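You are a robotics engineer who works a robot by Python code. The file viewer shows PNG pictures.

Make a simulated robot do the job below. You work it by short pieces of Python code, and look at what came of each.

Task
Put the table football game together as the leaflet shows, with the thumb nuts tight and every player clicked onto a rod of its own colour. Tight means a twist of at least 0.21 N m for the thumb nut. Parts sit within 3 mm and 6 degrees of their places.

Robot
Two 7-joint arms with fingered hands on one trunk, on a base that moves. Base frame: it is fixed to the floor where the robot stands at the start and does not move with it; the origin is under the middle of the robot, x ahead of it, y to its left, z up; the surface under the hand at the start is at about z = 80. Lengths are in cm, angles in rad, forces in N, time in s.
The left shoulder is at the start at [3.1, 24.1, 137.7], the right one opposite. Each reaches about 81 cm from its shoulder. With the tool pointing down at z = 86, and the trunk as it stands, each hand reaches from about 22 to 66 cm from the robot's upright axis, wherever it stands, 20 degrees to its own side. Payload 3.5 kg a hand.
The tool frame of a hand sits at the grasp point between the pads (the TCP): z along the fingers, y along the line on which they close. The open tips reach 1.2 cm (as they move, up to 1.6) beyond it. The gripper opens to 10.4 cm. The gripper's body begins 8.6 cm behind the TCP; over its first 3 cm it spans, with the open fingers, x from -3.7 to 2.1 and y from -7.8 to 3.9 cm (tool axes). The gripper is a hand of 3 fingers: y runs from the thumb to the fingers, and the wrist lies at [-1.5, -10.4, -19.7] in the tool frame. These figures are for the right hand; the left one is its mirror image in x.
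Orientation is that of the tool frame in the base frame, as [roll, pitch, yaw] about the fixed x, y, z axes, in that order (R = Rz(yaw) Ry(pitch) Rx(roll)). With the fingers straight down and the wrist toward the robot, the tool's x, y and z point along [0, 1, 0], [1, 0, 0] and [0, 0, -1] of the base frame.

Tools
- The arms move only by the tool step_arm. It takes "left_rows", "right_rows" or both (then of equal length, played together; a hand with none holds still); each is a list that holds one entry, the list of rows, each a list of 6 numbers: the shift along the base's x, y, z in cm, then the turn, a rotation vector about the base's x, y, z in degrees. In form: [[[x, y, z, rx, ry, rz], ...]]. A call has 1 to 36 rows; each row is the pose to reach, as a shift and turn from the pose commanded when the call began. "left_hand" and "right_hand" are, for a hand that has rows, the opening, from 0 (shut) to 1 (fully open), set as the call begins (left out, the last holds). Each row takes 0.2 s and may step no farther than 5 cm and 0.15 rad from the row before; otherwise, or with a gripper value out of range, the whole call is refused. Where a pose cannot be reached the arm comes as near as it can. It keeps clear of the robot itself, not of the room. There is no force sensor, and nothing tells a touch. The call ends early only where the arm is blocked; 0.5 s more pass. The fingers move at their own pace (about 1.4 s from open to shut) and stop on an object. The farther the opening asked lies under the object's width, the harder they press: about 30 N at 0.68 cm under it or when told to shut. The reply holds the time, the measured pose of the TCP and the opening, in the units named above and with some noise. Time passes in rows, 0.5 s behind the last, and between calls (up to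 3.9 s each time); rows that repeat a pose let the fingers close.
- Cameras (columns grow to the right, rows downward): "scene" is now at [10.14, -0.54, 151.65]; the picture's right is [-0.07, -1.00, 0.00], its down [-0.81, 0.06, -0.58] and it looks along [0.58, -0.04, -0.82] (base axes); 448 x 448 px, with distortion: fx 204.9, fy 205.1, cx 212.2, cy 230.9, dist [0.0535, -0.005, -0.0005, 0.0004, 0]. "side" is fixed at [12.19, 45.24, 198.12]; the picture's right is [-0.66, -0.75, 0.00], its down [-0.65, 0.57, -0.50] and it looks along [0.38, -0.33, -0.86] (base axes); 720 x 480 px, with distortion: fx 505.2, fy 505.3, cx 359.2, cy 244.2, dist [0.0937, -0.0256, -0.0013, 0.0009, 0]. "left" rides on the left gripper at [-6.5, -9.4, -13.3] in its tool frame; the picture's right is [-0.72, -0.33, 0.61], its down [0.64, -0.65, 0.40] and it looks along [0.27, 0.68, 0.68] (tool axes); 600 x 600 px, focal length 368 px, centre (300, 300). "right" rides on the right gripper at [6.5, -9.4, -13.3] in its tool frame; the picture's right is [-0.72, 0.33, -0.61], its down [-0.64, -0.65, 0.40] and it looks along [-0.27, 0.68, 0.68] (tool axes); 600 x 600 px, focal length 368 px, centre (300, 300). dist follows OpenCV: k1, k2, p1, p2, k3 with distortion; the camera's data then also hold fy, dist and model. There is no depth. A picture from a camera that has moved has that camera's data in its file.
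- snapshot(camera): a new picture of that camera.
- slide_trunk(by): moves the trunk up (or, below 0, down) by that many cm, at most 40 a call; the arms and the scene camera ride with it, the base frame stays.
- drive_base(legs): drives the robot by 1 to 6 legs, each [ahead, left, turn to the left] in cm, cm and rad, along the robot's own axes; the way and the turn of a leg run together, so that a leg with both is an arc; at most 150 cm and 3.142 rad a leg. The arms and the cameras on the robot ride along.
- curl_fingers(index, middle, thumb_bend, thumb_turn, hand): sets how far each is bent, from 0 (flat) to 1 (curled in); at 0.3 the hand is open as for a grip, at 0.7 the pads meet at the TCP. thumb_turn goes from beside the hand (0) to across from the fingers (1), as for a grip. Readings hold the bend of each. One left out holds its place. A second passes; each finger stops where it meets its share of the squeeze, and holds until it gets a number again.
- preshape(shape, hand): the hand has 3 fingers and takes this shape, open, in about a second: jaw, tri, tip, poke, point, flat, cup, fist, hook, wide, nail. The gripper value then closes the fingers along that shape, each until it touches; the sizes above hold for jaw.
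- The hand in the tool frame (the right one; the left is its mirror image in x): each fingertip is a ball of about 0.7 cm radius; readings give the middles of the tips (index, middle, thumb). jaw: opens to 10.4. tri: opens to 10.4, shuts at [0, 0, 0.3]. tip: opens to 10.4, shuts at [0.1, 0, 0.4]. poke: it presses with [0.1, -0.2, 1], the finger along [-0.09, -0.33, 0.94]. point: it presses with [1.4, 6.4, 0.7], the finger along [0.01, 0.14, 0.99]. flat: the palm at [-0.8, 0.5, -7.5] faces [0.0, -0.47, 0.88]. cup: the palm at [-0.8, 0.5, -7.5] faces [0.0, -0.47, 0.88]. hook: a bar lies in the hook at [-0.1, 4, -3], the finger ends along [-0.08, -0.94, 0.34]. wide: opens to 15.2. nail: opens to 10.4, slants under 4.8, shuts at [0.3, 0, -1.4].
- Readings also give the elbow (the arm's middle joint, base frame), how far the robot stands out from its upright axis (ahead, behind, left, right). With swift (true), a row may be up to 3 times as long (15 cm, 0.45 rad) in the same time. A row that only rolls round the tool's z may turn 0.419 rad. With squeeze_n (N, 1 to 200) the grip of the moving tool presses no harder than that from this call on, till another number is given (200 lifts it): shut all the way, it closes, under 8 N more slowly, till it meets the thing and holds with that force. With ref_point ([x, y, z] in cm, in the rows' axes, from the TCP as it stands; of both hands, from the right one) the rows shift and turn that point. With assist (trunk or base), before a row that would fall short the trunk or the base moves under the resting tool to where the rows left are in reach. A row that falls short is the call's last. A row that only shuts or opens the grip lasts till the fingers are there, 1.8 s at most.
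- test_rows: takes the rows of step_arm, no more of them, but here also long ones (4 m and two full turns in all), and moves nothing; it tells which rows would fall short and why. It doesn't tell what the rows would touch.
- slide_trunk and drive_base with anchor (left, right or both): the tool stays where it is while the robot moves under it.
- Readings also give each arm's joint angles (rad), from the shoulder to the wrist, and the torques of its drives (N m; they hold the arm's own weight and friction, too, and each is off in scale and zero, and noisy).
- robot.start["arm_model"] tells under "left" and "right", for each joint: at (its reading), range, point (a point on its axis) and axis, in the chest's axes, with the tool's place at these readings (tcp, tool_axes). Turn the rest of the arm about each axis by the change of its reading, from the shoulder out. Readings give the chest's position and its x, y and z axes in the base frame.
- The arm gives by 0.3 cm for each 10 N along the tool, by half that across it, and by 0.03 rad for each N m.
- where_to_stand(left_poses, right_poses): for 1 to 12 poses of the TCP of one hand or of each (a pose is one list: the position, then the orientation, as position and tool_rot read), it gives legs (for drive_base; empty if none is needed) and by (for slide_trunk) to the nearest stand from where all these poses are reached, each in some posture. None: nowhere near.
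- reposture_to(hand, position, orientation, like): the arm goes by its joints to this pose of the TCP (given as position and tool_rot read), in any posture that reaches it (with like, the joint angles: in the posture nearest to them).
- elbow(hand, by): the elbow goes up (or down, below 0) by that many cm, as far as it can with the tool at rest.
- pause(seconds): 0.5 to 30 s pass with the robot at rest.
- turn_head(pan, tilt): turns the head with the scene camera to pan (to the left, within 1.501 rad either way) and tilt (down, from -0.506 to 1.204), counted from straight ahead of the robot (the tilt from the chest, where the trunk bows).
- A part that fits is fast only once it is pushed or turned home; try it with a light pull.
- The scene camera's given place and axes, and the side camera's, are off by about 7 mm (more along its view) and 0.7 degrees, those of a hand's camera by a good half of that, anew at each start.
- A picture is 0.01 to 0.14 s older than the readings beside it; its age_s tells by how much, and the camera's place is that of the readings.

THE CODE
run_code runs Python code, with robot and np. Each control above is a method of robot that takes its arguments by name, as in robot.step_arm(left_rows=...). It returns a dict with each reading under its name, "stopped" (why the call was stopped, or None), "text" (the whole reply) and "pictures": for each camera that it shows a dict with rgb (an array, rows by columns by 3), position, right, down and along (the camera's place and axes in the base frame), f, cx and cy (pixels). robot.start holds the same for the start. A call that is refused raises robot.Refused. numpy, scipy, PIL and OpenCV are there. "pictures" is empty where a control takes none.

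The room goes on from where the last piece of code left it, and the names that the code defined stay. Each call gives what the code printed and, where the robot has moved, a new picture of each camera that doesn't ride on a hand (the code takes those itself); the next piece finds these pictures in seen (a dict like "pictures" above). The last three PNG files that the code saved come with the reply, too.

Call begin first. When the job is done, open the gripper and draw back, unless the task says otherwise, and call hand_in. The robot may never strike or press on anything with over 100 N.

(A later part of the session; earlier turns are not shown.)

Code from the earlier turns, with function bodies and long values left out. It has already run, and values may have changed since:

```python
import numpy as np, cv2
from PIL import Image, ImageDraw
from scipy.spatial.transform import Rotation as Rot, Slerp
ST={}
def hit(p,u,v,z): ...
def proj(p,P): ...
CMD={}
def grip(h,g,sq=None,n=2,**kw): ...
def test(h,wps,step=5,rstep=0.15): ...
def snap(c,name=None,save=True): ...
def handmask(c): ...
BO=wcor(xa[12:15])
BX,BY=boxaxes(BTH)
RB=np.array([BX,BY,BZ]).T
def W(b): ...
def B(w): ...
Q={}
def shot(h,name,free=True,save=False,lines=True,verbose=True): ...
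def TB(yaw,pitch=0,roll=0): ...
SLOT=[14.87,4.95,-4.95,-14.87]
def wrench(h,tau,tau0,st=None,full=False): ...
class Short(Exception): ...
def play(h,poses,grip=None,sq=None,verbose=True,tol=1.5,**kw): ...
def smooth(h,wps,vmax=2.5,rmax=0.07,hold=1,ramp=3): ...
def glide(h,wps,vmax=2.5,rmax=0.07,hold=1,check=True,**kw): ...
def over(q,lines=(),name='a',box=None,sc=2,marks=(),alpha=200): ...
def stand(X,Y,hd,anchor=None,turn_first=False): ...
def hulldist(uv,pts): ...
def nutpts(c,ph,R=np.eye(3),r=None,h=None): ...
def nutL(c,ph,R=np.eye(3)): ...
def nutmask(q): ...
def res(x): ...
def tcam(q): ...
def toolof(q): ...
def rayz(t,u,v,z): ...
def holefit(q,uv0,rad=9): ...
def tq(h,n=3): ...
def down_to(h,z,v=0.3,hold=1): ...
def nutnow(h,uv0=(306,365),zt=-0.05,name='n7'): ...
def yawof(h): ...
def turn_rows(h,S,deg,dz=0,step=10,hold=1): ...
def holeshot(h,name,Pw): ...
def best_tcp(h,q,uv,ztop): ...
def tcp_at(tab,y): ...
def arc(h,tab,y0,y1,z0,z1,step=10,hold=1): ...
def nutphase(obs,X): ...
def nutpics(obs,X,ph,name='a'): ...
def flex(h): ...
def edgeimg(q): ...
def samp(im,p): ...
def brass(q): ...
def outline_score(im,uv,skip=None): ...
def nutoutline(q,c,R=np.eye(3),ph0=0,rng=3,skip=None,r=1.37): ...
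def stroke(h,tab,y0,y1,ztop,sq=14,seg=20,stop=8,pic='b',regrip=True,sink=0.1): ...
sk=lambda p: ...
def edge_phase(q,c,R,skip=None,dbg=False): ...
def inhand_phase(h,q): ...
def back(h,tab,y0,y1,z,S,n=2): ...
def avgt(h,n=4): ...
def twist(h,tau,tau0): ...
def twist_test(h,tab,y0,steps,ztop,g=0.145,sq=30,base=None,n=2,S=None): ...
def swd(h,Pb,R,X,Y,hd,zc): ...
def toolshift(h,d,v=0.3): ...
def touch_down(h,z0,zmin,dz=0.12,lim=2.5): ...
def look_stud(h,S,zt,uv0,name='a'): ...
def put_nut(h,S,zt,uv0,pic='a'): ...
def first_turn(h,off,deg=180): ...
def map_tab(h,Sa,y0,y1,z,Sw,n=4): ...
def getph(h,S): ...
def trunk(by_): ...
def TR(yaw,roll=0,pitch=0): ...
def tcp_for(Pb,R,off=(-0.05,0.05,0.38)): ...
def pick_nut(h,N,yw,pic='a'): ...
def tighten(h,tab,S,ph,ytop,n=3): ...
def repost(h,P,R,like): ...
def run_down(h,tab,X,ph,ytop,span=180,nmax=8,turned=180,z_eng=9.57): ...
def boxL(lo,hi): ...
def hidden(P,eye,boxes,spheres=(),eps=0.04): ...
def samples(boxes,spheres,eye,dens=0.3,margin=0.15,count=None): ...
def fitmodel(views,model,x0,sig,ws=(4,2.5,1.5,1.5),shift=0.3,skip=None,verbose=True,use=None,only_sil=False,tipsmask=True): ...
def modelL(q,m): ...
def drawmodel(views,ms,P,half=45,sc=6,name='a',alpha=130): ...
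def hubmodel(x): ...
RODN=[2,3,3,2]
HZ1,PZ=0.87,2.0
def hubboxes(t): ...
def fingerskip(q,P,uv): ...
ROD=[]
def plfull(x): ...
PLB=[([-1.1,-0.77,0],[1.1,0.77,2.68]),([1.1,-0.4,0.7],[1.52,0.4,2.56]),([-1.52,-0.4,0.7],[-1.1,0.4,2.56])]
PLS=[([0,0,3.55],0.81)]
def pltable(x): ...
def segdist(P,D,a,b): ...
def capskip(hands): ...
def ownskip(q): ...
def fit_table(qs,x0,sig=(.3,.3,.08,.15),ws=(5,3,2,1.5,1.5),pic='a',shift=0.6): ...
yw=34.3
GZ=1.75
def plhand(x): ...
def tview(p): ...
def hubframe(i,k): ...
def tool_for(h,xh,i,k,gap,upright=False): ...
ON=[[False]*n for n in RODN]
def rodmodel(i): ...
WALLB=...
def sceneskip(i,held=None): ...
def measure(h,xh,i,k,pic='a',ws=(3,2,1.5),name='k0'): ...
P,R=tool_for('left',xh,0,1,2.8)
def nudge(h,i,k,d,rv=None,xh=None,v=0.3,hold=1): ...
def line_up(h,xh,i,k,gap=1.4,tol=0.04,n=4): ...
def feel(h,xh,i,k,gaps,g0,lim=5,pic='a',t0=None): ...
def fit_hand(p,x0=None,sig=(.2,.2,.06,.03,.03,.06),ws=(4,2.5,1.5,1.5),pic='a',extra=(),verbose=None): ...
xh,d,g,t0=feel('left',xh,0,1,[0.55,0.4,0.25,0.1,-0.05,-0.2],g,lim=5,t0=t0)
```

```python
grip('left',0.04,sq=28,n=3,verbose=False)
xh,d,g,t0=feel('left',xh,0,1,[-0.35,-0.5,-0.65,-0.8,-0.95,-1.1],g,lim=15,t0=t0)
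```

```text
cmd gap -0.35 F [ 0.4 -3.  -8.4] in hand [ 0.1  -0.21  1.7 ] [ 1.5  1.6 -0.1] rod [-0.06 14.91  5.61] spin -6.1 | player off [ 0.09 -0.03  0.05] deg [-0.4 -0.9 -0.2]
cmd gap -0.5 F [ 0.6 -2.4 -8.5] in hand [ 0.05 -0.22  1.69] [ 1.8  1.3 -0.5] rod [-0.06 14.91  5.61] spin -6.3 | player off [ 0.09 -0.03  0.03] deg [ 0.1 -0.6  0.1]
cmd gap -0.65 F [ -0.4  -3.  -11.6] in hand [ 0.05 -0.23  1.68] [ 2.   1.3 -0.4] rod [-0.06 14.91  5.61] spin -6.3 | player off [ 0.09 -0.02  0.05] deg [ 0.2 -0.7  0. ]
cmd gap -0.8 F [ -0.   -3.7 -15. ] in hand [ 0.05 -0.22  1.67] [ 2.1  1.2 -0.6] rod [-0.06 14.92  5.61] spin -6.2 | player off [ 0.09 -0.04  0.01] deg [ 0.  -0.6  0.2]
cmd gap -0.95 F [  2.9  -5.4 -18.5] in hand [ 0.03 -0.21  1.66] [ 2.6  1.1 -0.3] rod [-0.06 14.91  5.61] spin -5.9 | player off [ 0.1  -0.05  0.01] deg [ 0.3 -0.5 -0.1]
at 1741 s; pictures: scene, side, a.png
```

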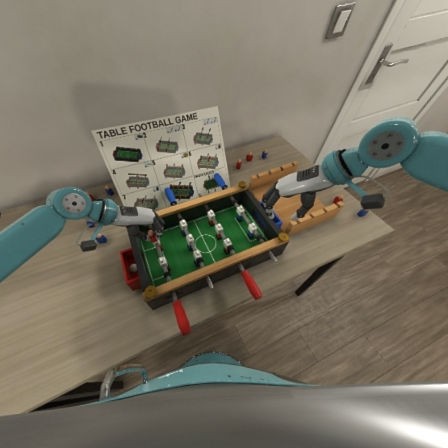

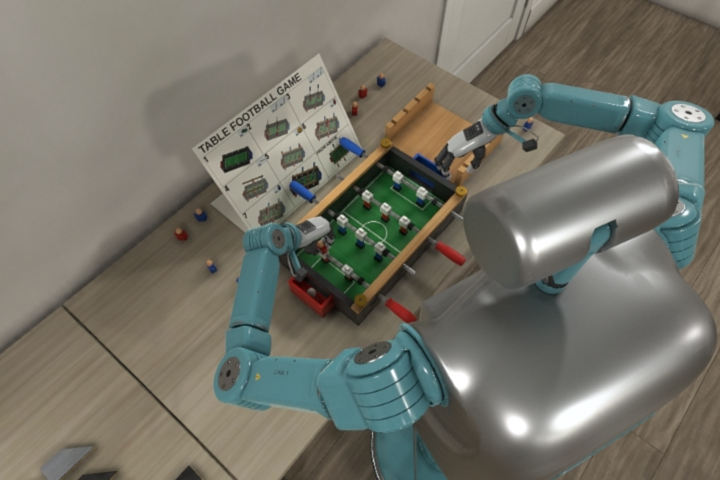

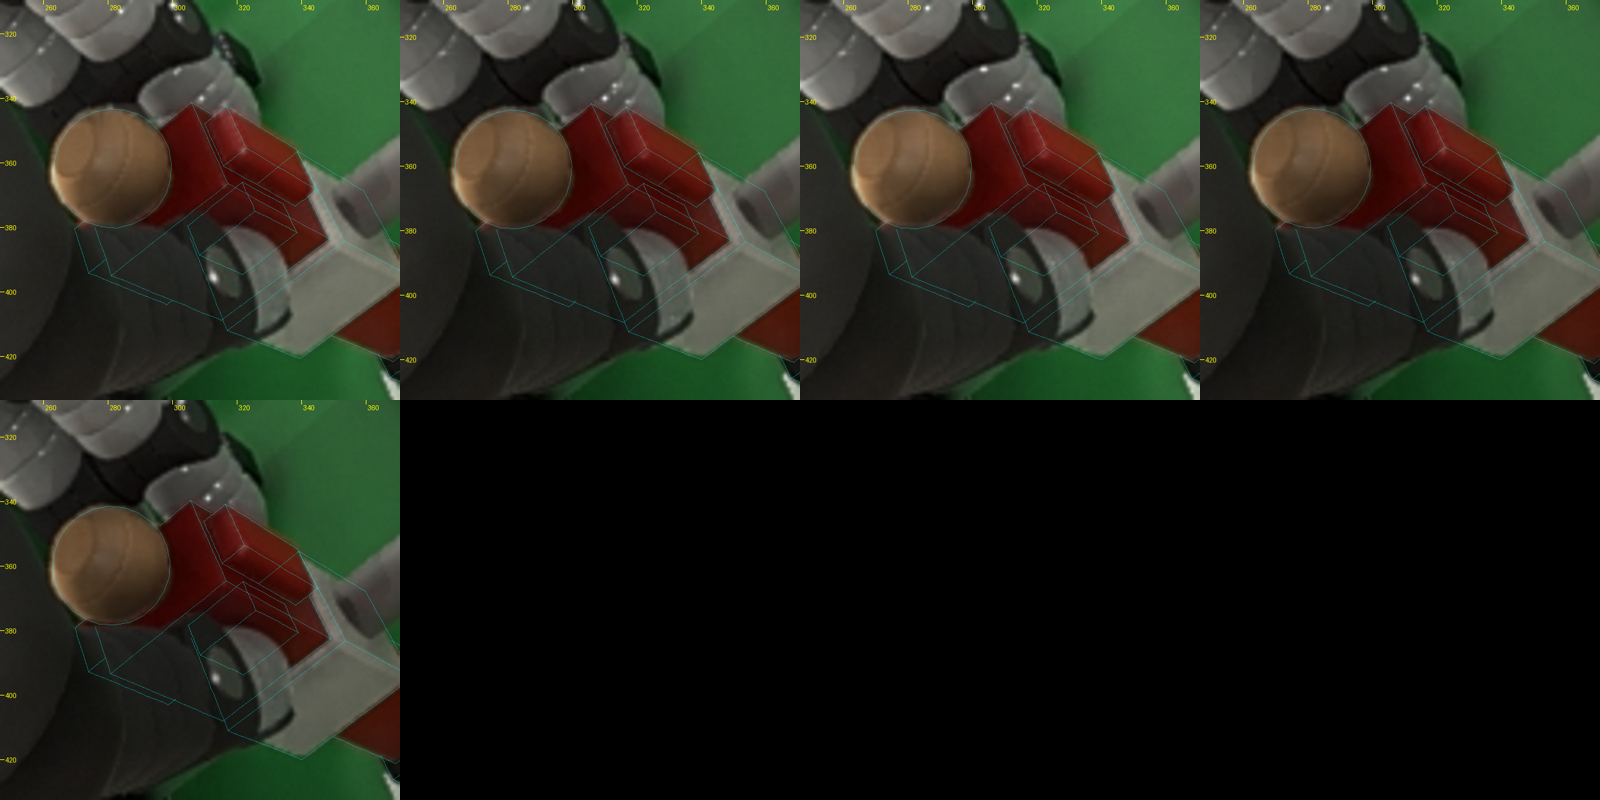

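```python
def measure(h,xh,i,k,pic='a',ws=(3,2,1.5),name='k0',zs=0.02):
    q=shot(h,name,verbose=False);P,R=toolof(q)
    xh=fit_hand(q['raw'],xh,sig=(.1,.1,.03,.02,.02,.03),ws=(2.5,1.5,1.5),pic=None)
    Rh,c=plhand(xh)[:2];Rp,cp=R@Rh,P+R@c
    x0=ROD[i].copy();x0[1]=SLOT[i]*0.5+x0[1]*0.5;x0[2]=5.6
    x,sd,sh=fitmodel([q],rodmodel(i),x0,[.15,.1,zs,.04,.01],ws=ws,shift=0.2,skip=sceneskip(i,(Rp,cp)),verbose=False);ROD[i]=x
    Rr,o=hubframe(i,k);d=Rr.T@(cp-o);ray=Rr.T@(cp-q['position']);ray/=ray[2];gp=d[2]-(d[:2]@ray[:2])/(ray[:2]@ray[:2])
    if h=='right': Rp=Rp@np.diag([-1.,-1,1])
    rv=Rot.from_matrix(Rr.T@Rp).as_rotvec()
    print('rod',x[:3].round(2),'spin %.1f'%np.degrees(x[3]),'| off',d.round(2),'gap-if-centred %.2f'%gp,'deg',np.degrees(rv).round(1),'z %.2f'%B(cp)[2])
    im=drawmodel([q],[rodmodel(i)(x),(Rp,cp,PLB,PLS)],o+[0,0,1.5],half=62,sc=5 if pic is None else 7,name=pic,alpha=90)
    return xh,d,rv,im
xh,d,g,t0=feel('left',xh,0,1,[-0.5,-0.1,0.1,0.25,0.4,0.55],g,lim=30,t0=t0)
```

```text
cmd gap -0.5 F [-0.2 -2.7 -7.9] in hand [ 0.05 -0.22  1.66] [ 2.5  1.4 -0.1] rod [-0.06 14.9   5.61] spin -5.5 | off [ 0.08 -0.02  0.06] gap-if-centred 0.13 deg [-0.1 -0.8 -0.3] z 6.54
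cmd gap -0.1 F [-0.4 -2.2 -4.1] in hand [ 0.05 -0.23  1.65] [ 2.8  1.7 -0.1] rod [-0.06 14.91  5.61] spin -5.1 | off [ 0.07 -0.01  0.1 ] gap-if-centred 0.15 deg [-0.  -0.9 -0.3] z 6.57
cmd gap 0.1 F [-0.2  1.1  2.4] in hand [ 0.01 -0.26  1.65] [ 2.2  1.9 -0.9] rod [-0.13 14.9   5.61] spin -5.6 | off [0.05 0.06 0.16] gap-if-centred 0.13 deg [-0.1 -1.   0.4] z 6.63
cmd gap 0.25 F [-0.4  0.2  1.7] in hand [ 0.02 -0.27  1.65] [ 2.5  2.4 -0.7] rod [-0.12 14.84  5.63] spin -5.1 | off [-0.    0.09  0.31] gap-if-centred 0.22 deg [-0.4 -1.6  0.3] z 6.80
cmd gap 0.4 F [-0.1 -0.2  0.5] in hand [ 0.02 -0.28  1.64] [ 2.3  2.7 -0.7] rod [-0.1  14.79  5.62] spin -5.4 | off [-0.05  0.13  0.46] gap-if-centred 0.30 deg [-0.2 -1.9  0.2] z 6.94
cmd gap 0.55 F [-0.6  0.1  3.1] in hand [ 0.06 -0.29  1.64] [ 2.4  2.8 -1.1] rod [-0.08 14.78  5.62] spin -5.8 | off [-0.09  0.17  0.52] gap-if-centred 0.28 deg [ 0.3 -1.9  0.6] z 6.98
at 1748 s; pictures: scene, side, a.png
```

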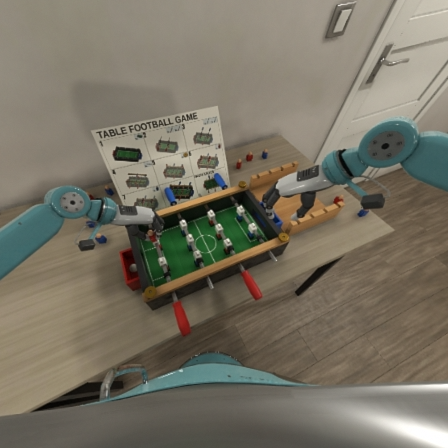

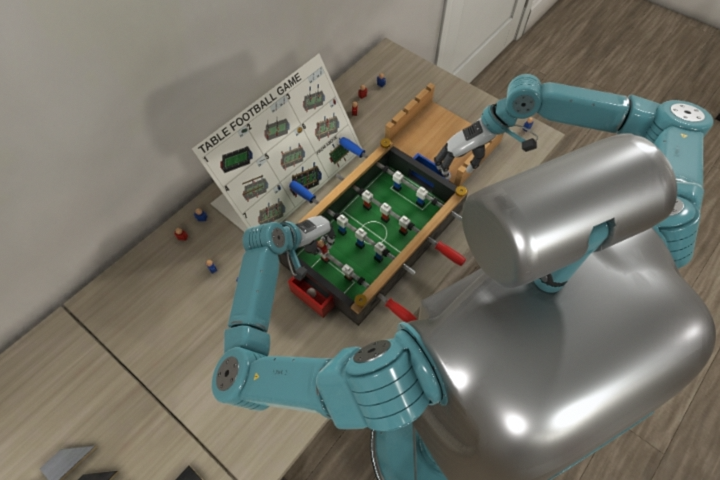

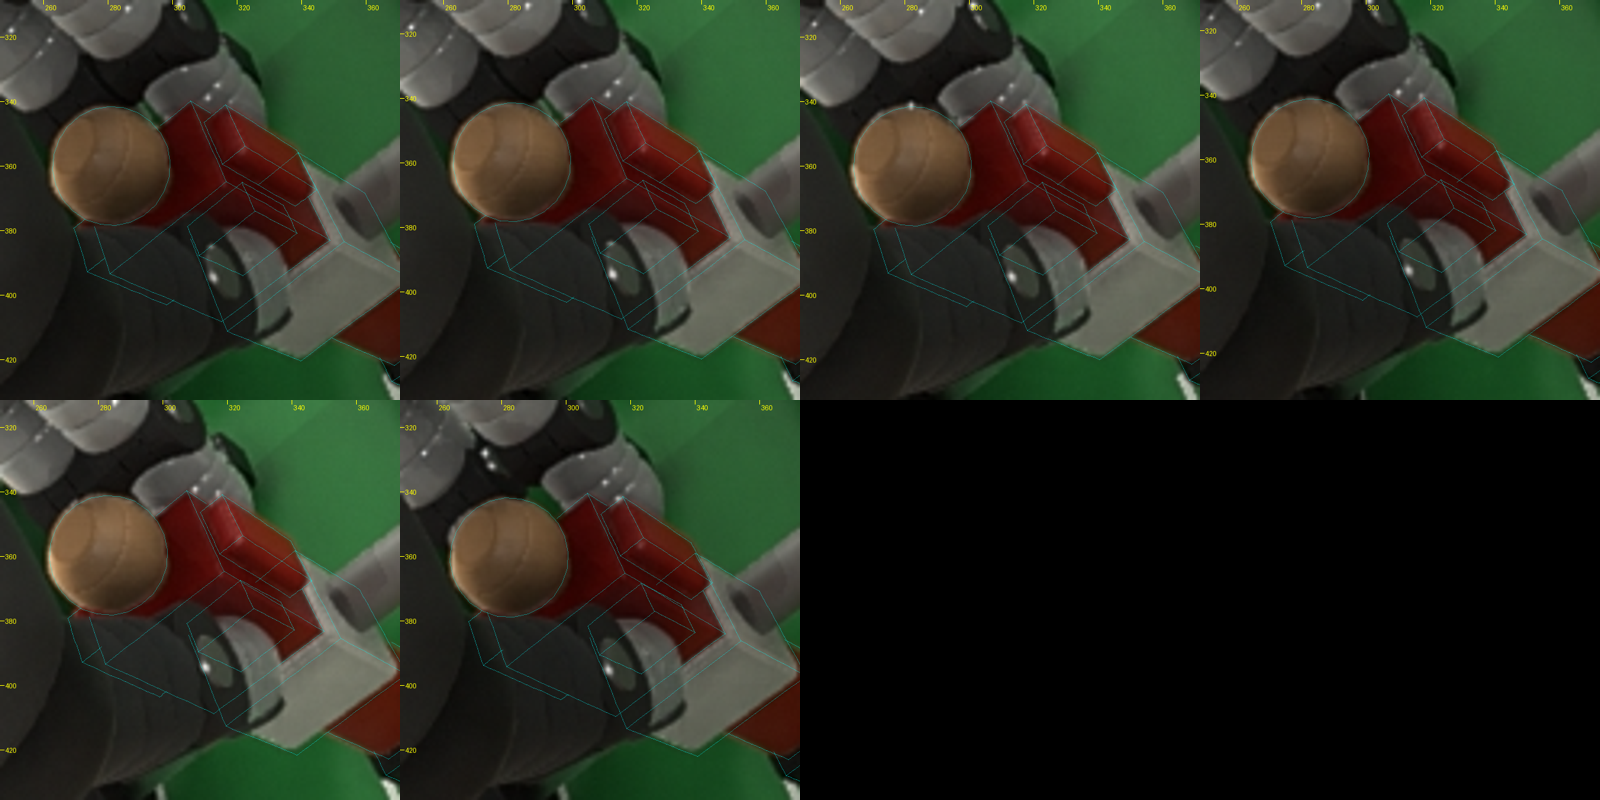

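```python
qup=Q['k0']
xh,d,g,t0=feel('left',xh,0,1,[0.2,0.0],g,lim=30,t0=t0,pic='b')
qdn=Q['k0']
I=Image.new('RGB',(1600,800))
for j,q in enumerate((qdn,qup)): I.paste(over(q,[],None,box=(300,345,380,425),sc=10),(800*j,0))
I.save('a.png')
```

```text
cmd gap 0.2 F [ 0.4 -0.9  0.1] in hand [ 0.04 -0.3   1.63] [ 3.   2.3 -0.9] rod [-0.08 14.85  5.59] spin -4.9 | off [-0.03  0.12  0.3 ] gap-if-centred 0.16 deg [-0.  -1.4  0.4] z 6.75
cmd gap 0.0 F [ 0.  -0.5 -2.1] in hand [ 0.04 -0.29  1.63] [ 2.6  1.9 -1.1] rod [-0.09 14.88  5.59] spin -5.4 | off [0.02 0.1  0.2 ] gap-if-centred 0.11 deg [ 0.1 -1.   0.6] z 6.65
at 1751 s; pictures: scene, side, b.png, a.png
```

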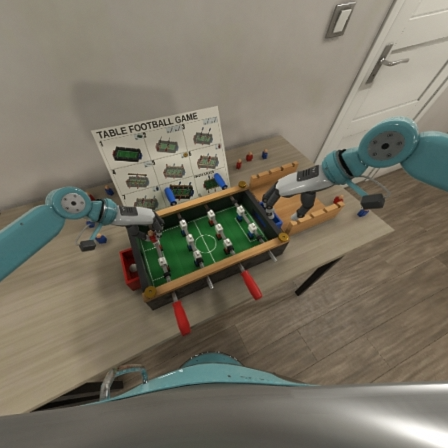

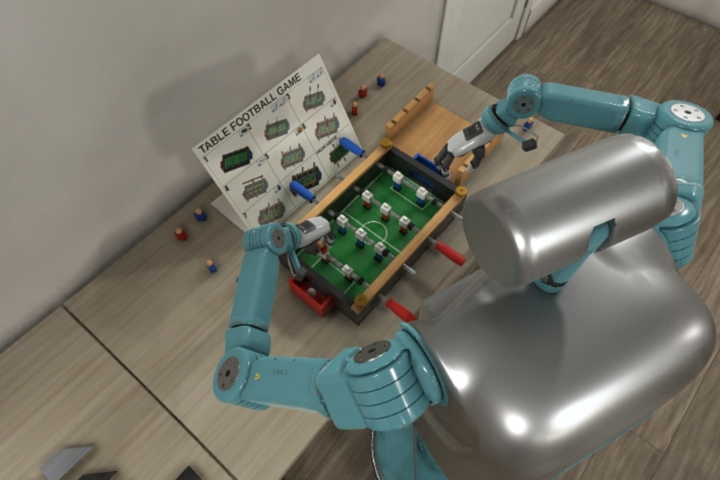

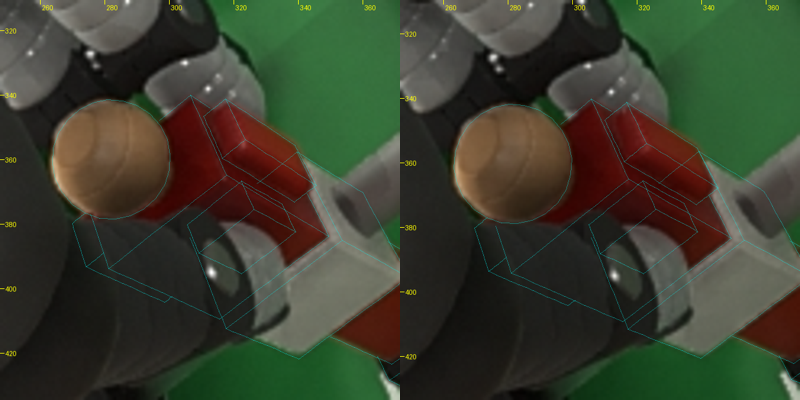

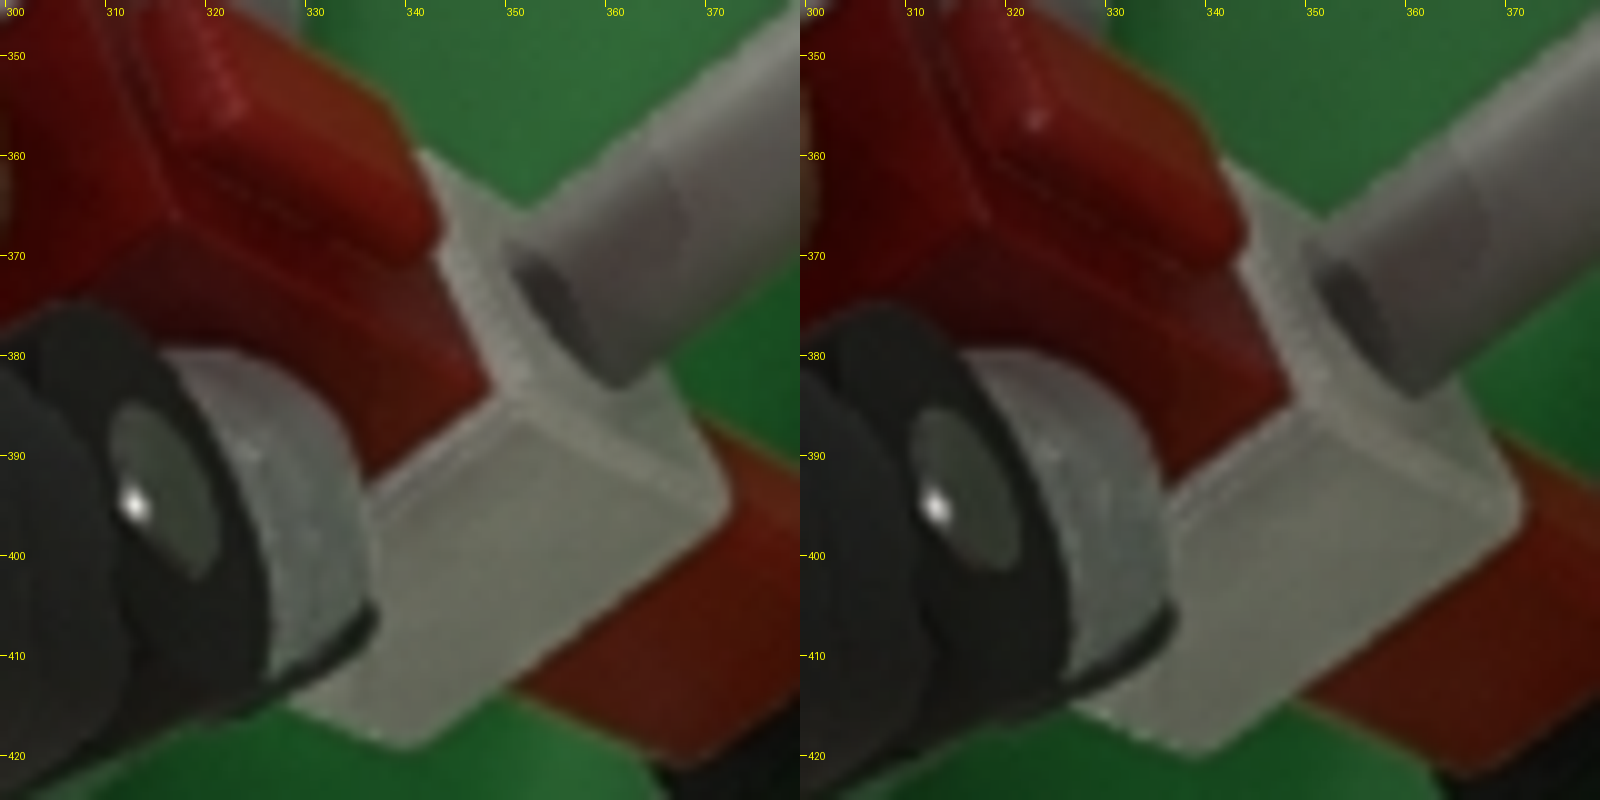

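```python
def jointpic(h): 
    q=snap(h,save=False);return over(q,[],None,box=(300,345,380,425) if h=='left' else (220,345,300,425),sc=5)
ims=[jointpic('left')]
for gp in (0.5,0.65,0.8,0.92):
    nudge('left',0,1,[0,0,gp-g],v=0.2);g=gp;f=wrench('left',avgt('left',2)[0],t0)@RB;print(gp,f.round(1),B(ST['left_position']).round(2));ims.append(jointpic('left'))
    if f[2]>5.5: break
nudge('left',0,1,[0,0,0.05-g],v=0.2);g=0.05
I=Image.new('RGB',(400*len(ims),400));[I.paste(m,(400*j,0)) for j,m in enumerate(ims)];I.save('a.png')
```

```text
0.5 [ 0.6 -0.   2.3] [ 3.84 15.14  8.67]
0.65 [-0.  -0.1  3.4] [ 3.82 15.04  8.9 ]
0.8 [-1.   0.6  5.9] [ 4.08 15.02  8.97]
at 1758 s; pictures: scene, side, a.png
```

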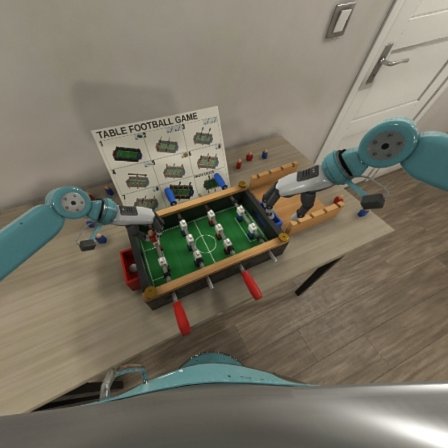

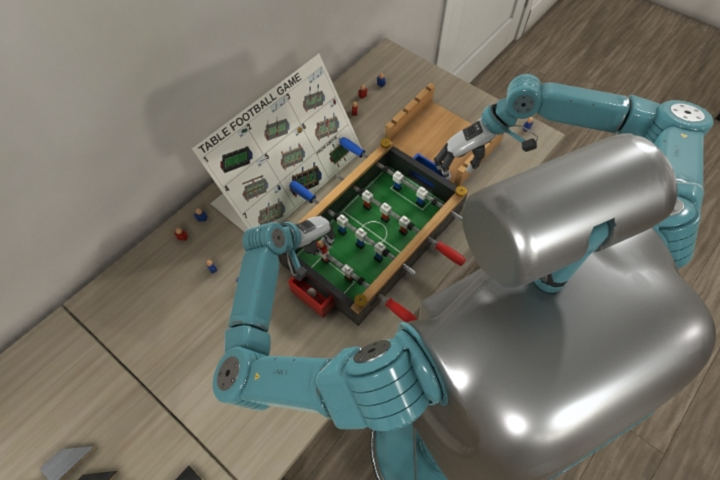

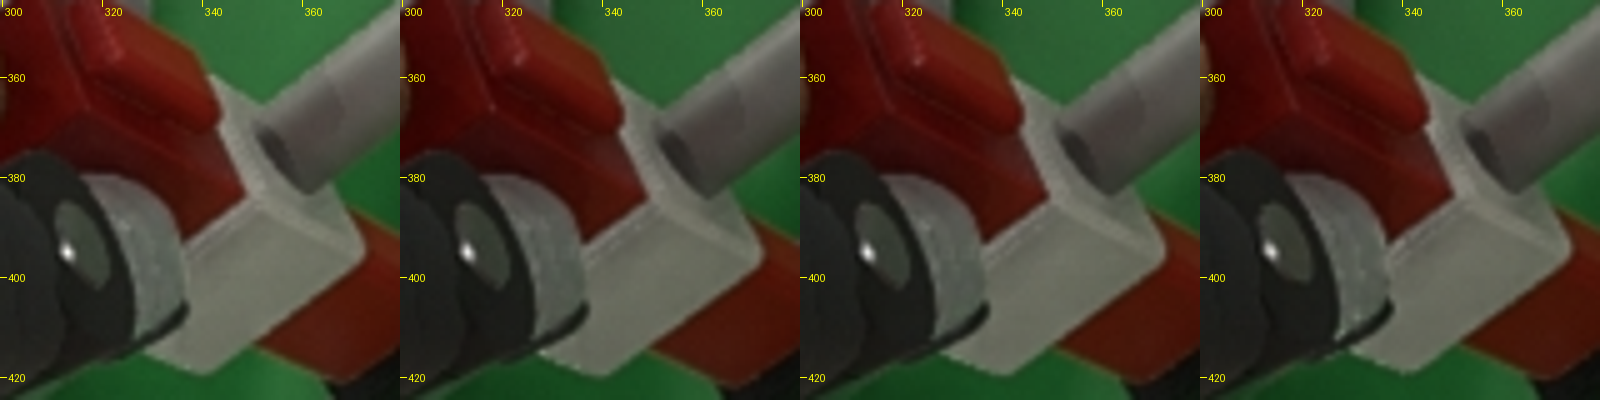

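```python
HZ1=0.95
def upright(h,xh,i,k,n=2):
    for it in range(n+1):
        xh,d,rv,im=measure(h,xh,i,k,pic=None,ws=(2.5,1.5,1.5));X,Y,Z,a,sp=ROD[i]
        if (abs(a)<np.radians(1.0) and abs(X)<0.09) or it==n: break
        Rm=Rot.from_rotvec(-a*0.85*BX).as_matrix();piv=W([X,SLOT[i],5.6]);P,R=CMD[h]
        play(h,smooth(h,[(piv+Rm@(P-piv)-BX*(X*0.8 if abs(X)>0.06 else 0),Rm@R)],0.3,0.03,2),verbose=False)
    return xh
def letgo(h,i,k,pic='a'):
    grip(h,0.3,n=5,verbose=False);ON[i][k]=True
    down_to(h,13.5,1.0,hold=2);q=shot(h,'k1',verbose=False)
    x,sd,sh=fitmodel([q],rodmodel(i),ROD[i],[.15,.05,.02,.06,.01],ws=(3,2,1.5),shift=0.2,skip=sceneskip(i),verbose=False);ROD[i]=x
    print('rod',i,x.round(2),'spin %.1f'%np.degrees(x[3]));drawmodel([q],[rodmodel(i)(x)],W([x[0]*0+hubframe(i,k)[1].dot(BX)-BO.dot(BX),x[1],7]),half=80,sc=6,name=pic,alpha=80)
xh=upright('left',xh,0,1)
letgo('left',0,1)
```

```text
in hand [-0.01 -0.31  1.63] [ 2.5  2.2 -0.8] rod [-0.09 14.88  5.61] spin -5.4 | off [0.02 0.11 0.18] gap-if-centred 0.08 deg [-0.1 -1.4  0.3] z 6.72
in hand [-0.03 -0.3   1.63] [ 2.7  1.8 -0.5] rod [-0.08 14.94  5.6 ] spin -3.8 | off [ 0.03 -0.02  0.13] gap-if-centred 0.17 deg [ 2.8 -1.2  0.1] z 6.67
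in hand [-0.02 -0.3   1.63] [ 2.3  2.  -0.6] rod [-0.   14.97  5.6 ] spin -2.2 | off [ 0.02 -0.02  0.13] gap-if-centred 0.17 deg [ 4.2 -1.1  0.1] z 6.67
rod 0 [-0.   14.94  5.61  0.04  4.  ] spin 2.3
at 1766 s; pictures: scene, side, a.png
```

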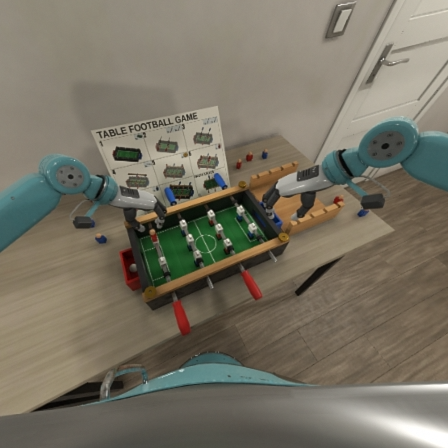

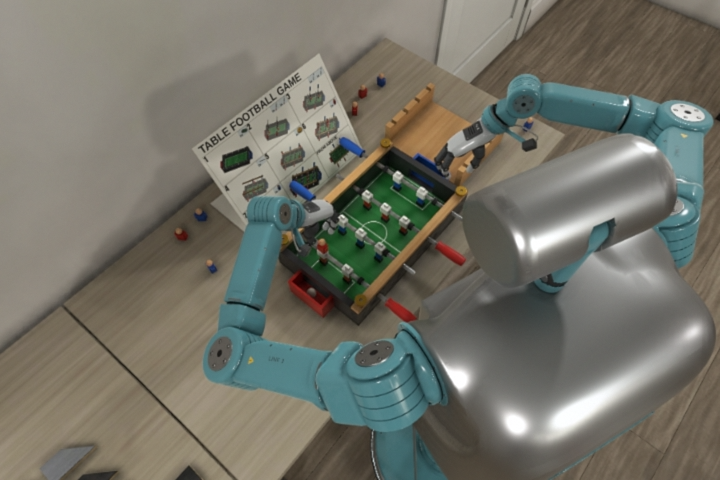

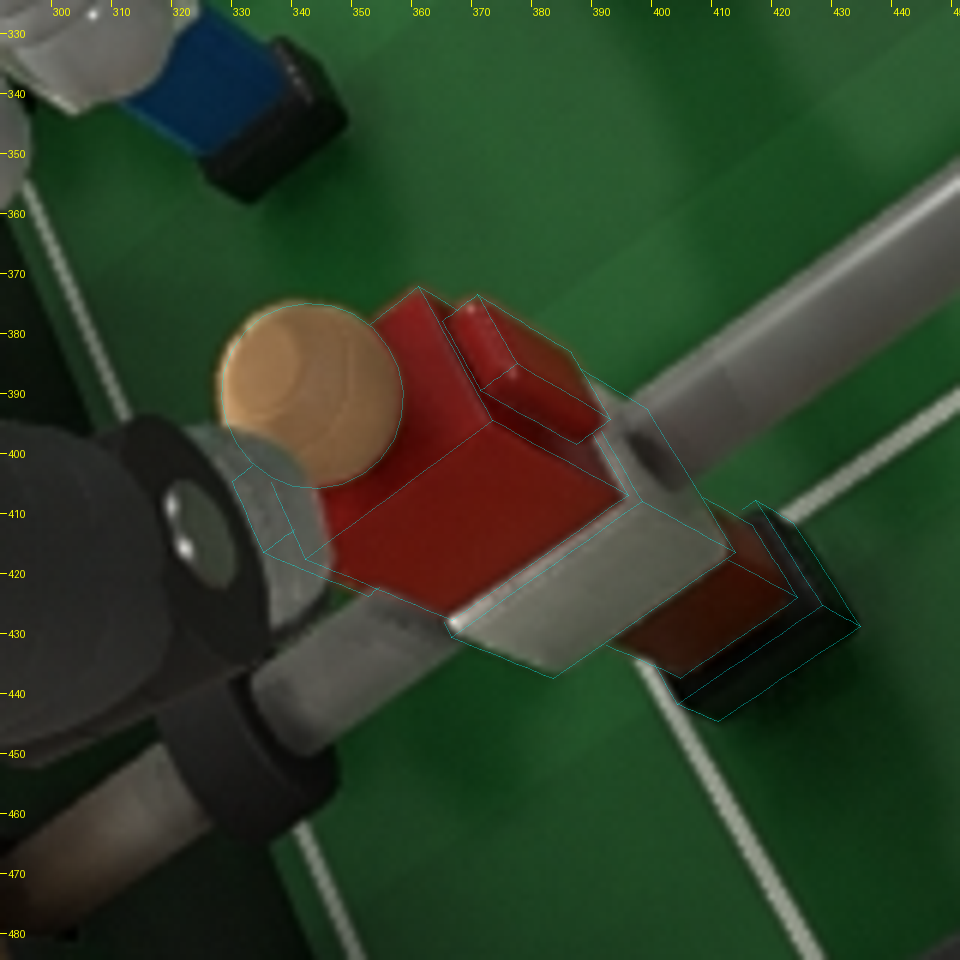

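```python
down_to('left',20,2.5)
glide('left',[(W([6,26,22]),TB(-50))],vmax=3,rmax=0.12)
stand(-45.3,30,-50)
trunk(-7)
LV=[]
for P,R in (([24,40,12],TB(-35)),([30,36,12],TB(5))):
    glide('left',[(W(P),R)],vmax=3,rmax=0.12,hold=2);LV.append(shot('left','lv%d'%len(LV)))
I=Image.new('RGB',(1800,900));[I.paste(over(q,[],None,sc=1.5),(900*j,0)) for j,q in enumerate(LV)];I.save('a.png')
```

```text
left B [ 5.98 25.87 22.  ] err [-0.02 -0.13  0.  ] [-0.3 -0.   0. ] w 2.95 q [ 0.76  1.06 -0.67  2.08  1.09 -1.2   0.29] t 1768.9
base [-45.6  30.4 -49.8] None 1771.4 [] L [ 3.7 11.2 22. ] R [-32.5 -17.1  19.9]
chest [15.71, 17.56, 121.39] None L [ 3.7 11.3 15. ] R [-32.6 -17.2  12.9]
left B [24.08 39.98 11.74] err [ 0.08 -0.02 -0.26] [0.  0.3 0.2] w 2.95 q [ 0.3   1.99 -0.92  1.79  1.64 -0.2   0.38] t 1776.3
loc: n 0 18 med - 0.09 shift [-0.03  0.06  0.03] [-0.4  1.2 -0.1]
left B [29.96 35.9  12.07] err [-0.04 -0.1   0.07] [-0.3  0.4  0.1] w 2.95 q [ 0.37  1.52 -0.45  1.66  0.89 -1.12  1.27] t 1778.4
loc: nothing
at 1778 s; pictures: scene, side, a.png
```

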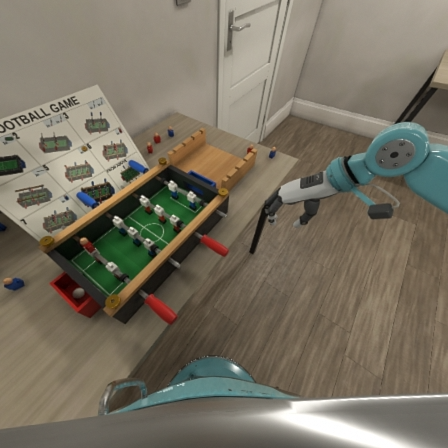

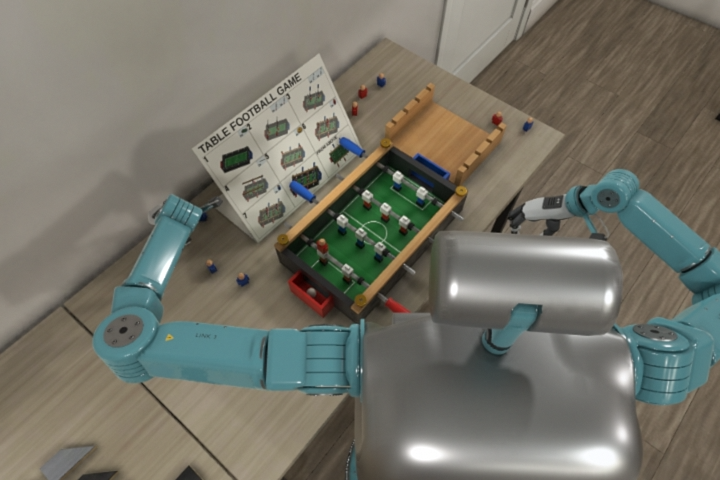

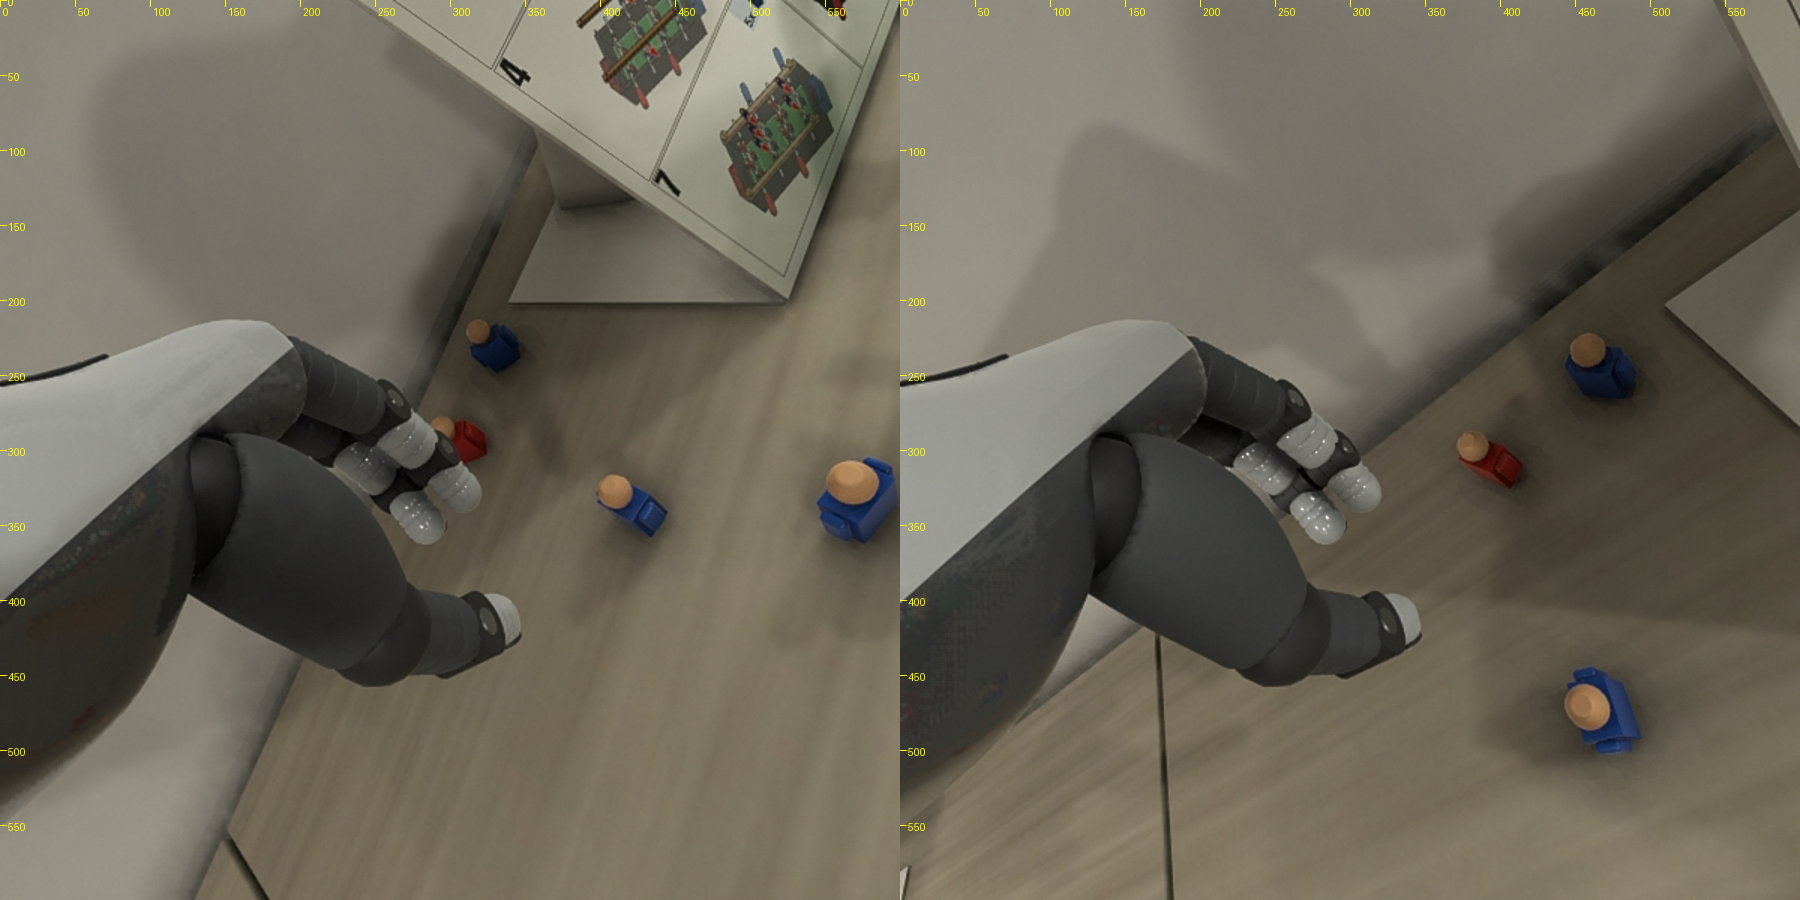

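```python
def plmask(q,col):
    im=cv2.GaussianBlur(q['rgb'].astype('f4'),(0,0),0.6)+3;r,g,b=im[...,0],im[...,1],im[...,2]
    return ((r>1.9*g)&(r>1.9*b)) if col=='r' else ((b>1.25*r)&(b>1.15*g))
def find_player(qs,uv,col,pic=None):
    p=B(hit(qs[0],*uv,BO[2]+1.75));best=[];ms=[plmask(q,col) for q in qs]
    for yw in np.radians(np.arange(-90,90,7.5)):
        R,c,bx,sp=pltable([p[0],p[1],-1.8,yw]);s=0
        for q,m in zip(qs,ms):
            if (c-q['position'])@q['along']<3: continue
            u,v=proj(q,c+[0,0,1.5])[0]
            if not(20<u<580 and 20<v<580): continue
            M=np.zeros((600,600),np.uint8)
            for lo,hi in bx: cv2.fillConvexPoly(M,cv2.convexHull(np.round(proj(q,c+np.vstack(boxL(lo,hi)[:2])@R.T)*8).astype(np.int32)),1,shift=3)
            hc=c+[0,0,3.55];cv2.circle(M,tuple(np.round(proj(q,hc)[0]).astype(int)),int(368*.8/((hc-q['position'])@q['along'])),0,-1)
            win=np.zeros_like(M);rr=int(368*3/np.linalg.norm(c-q['position']));cv2.circle(win,(int(u),int(v)),rr,1,-1);ok=(win>0)&(handmask(q['cam'])>0)
            if ok.sum()>50 and (m&ok).sum()>30: s+=((M>0)&m&ok).sum()/max((((M>0)|m)&ok).sum(),1)
        best.append((s,yw))
    s,yw=max(best);sk=lambda q,P,uv:ownskip(q)(q,P,uv)|fingerskip(q,P,uv)
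    x,sd,sh=fitmodel(qs,pltable,[p[0],p[1],-1.8,yw],(.3,.3,.08,.15),ws=(3,2,1.5,1.5),shift=0.8,skip=sk,verbose=False)
    print(col,x[:3].round(2),'shoulders %.1f'%np.degrees(x[3]),'iou %.2f'%s);return x
PL={}
PL['rL2']=find_player(LV[::-1],(381.5,297.5),'r');PL['bL3']=find_player(LV[::-1],(458.5,233.5),'b');PL['bL2']=find_player(LV,(410,327.5),'b');PL['bL1']=find_player(LV[:1],(568,321),'b')
RV=[Q['r1'],Q['r0']]
PL['rR1']=find_player(RV,(127,205),'r');PL['rR2']=find_player(RV,(211,260),'r');PL['bR1']=find_player(RV,(262,336),'b')
ims=[drawmodel([q],[pltable(PL[n])],W(PL[n][:3]+[0,0,2]),half=36,sc=6,name=None) for n,q in (('rL2',LV[1]),('bL3',LV[1]),('bL2',LV[0]),('bL1',LV[0]),('rR1',RV[0]),('rR2',RV[0]),('bR1',RV[0]))]
I=Image.new('RGB',(432*4,864));[I.paste(m,(432*(j%4),432*(j//4))) for j,m in enumerate(ims)];I.save('a.png')
for uv in ((339,201),(526,200)): print(B(hit(LV[0],*uv,BO[2]-1.6)).round(1))
```

```text
r [38.47 33.05 -1.84] shoulders 31.6 iou 1.68
b [39.19 25.72 -1.85] shoulders 39.0 iou 1.67
b [25.35 34.3  -1.87] shoulders -13.4 iou 1.63
b [16.45 31.73 -1.83] shoulders 71.4 iou 0.82
r [ 32.73 -30.31  -1.93] shoulders -54.3 iou 1.70
r [ 35.41 -37.32  -1.9 ] shoulders 76.3 iou 0.84
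b [ 33.96 -44.92  -1.82] shoulders -5.5 iou 0.84
[41.1 21.1 -1.6]
[21.9 21.4 -1.6]
at 1778 s; pictures: a.png
```

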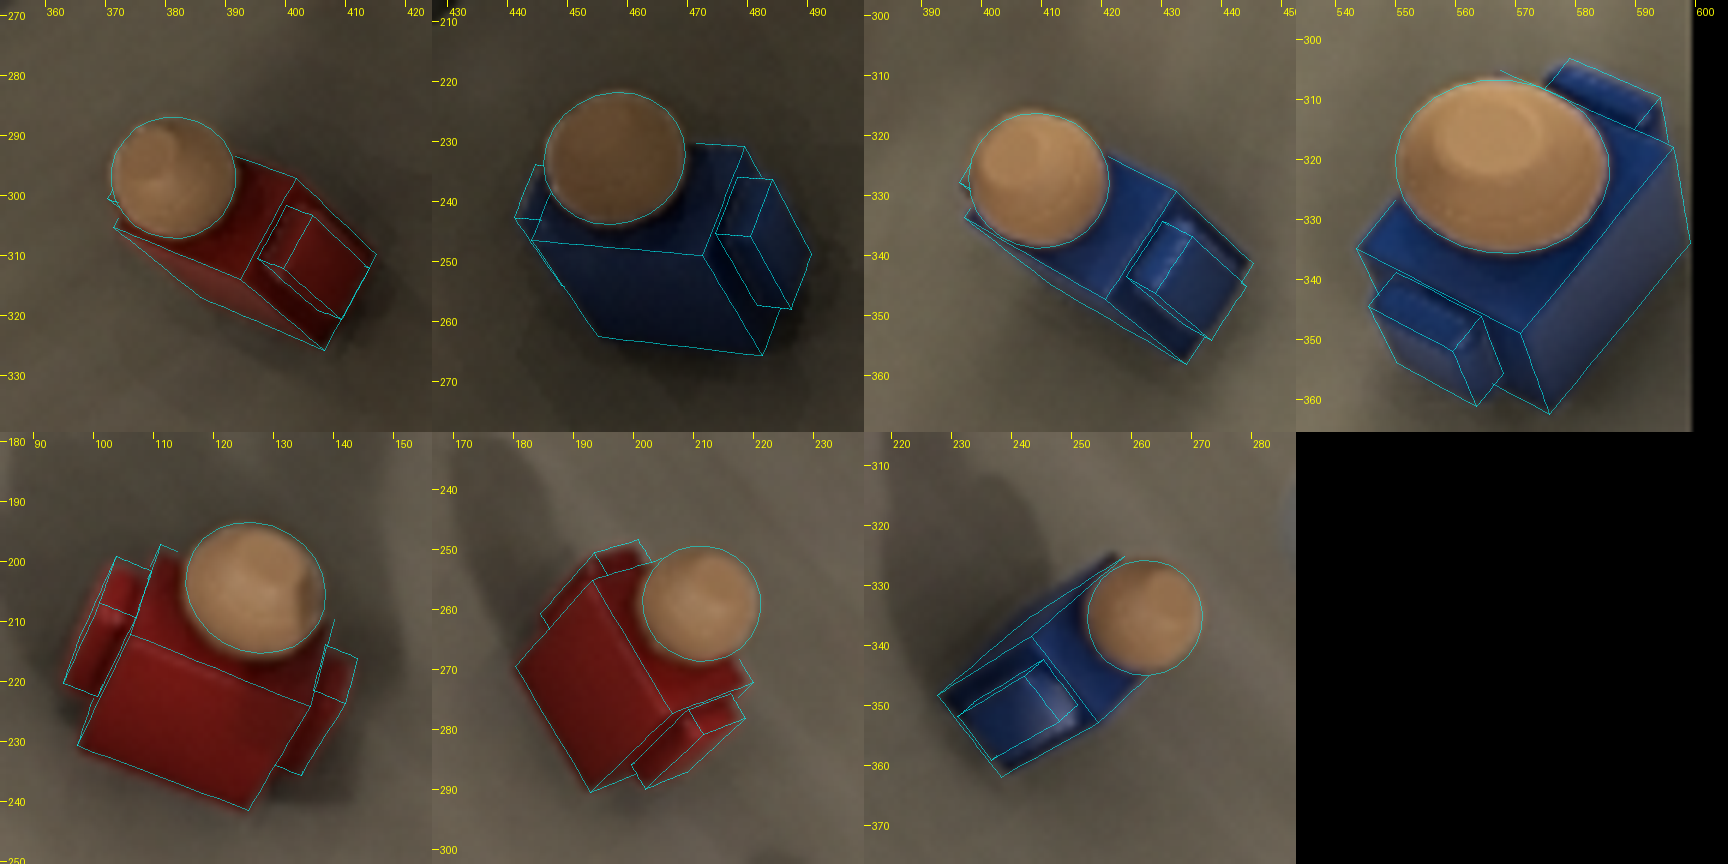

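```python
def gyaw(x,near):
    y=np.degrees(x[3])+90;return y+180*np.round((near-y)/180)
def hover_player(h,n,near,via=()):
    x=PL[n];yw=gyaw(x,near)
    t=test(h,list(via)+[(W([x[0],x[1],9]),TB(yw)),(W([x[0],x[1],-0.3]),TB(yw))])
    if 'every row' not in t: print(t);raise Short('reach')
    glide(h,list(via)+[(W([x[0],x[1],9]),TB(yw)),(W([x[0],x[1],5.0]),TB(yw))],vmax=2.5,rmax=0.12,hold=2)
    q=shot(h,'pv4',verbose=False);PL[n]=fit_table([q],x);return gyaw(PL[n],near)
def take_player(h,n,yw,lift=2.5):
    x=PL[n];glide(h,[(W([x[0],x[1],-1.8+GZ]),TB(yw))],vmax=0.9,hold=2)
    for it in range(3):
        xh=fit_hand(snap(h,save=False),sig=(.2,.2,.05,.005,.005,.06),pic=None);print()
        d=np.r_[xh[:2]-[0.0,-0.1],0]
        if np.abs(d).max()<0.07 or it==2: break
        toolshift(h,d*0.7)
    grip(h,0.095,sq=6,n=8,verbose=False);grip(h,0.06,sq=18,n=4,verbose=False);print(ST[h+'_fingertips'])
    down_to(h,lift,0.8)
    xh=fit_hand(snap(h,save=False),np.r_[0,-0.12,xh[2],0,0,0],pic='b');return xh
yw=hover_player('left','rL2',-60);print(yw)
```

```text
left hand would fall short: row 9, 10 (row 9: the arm is stretched; short by 4.7 cm and 0.0 rad; the last pose is in reach with the trunk moved by -20.0 cm; with assist the robot looks for a place from which the rows are in reach)
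left fingertips at the last pose, as now bent (base frame): [[96.1, 32.3, 81.2], [97.5, 33.5, 81.2], [93.9, 36.4, 81.3]]
Traceback (most recent call last):
  File "code210", line 19, in <module>
    yw=hover_player('left','rL2',-60);print(yw)
  File "code210", line 6, in hover_player
    if 'every row' not in t: print(t);raise Short('reach')
                                      ^^^^^^^^^^^^^^^^^^^^
Short: reach
at 1778 s; pictures: scene, side
```

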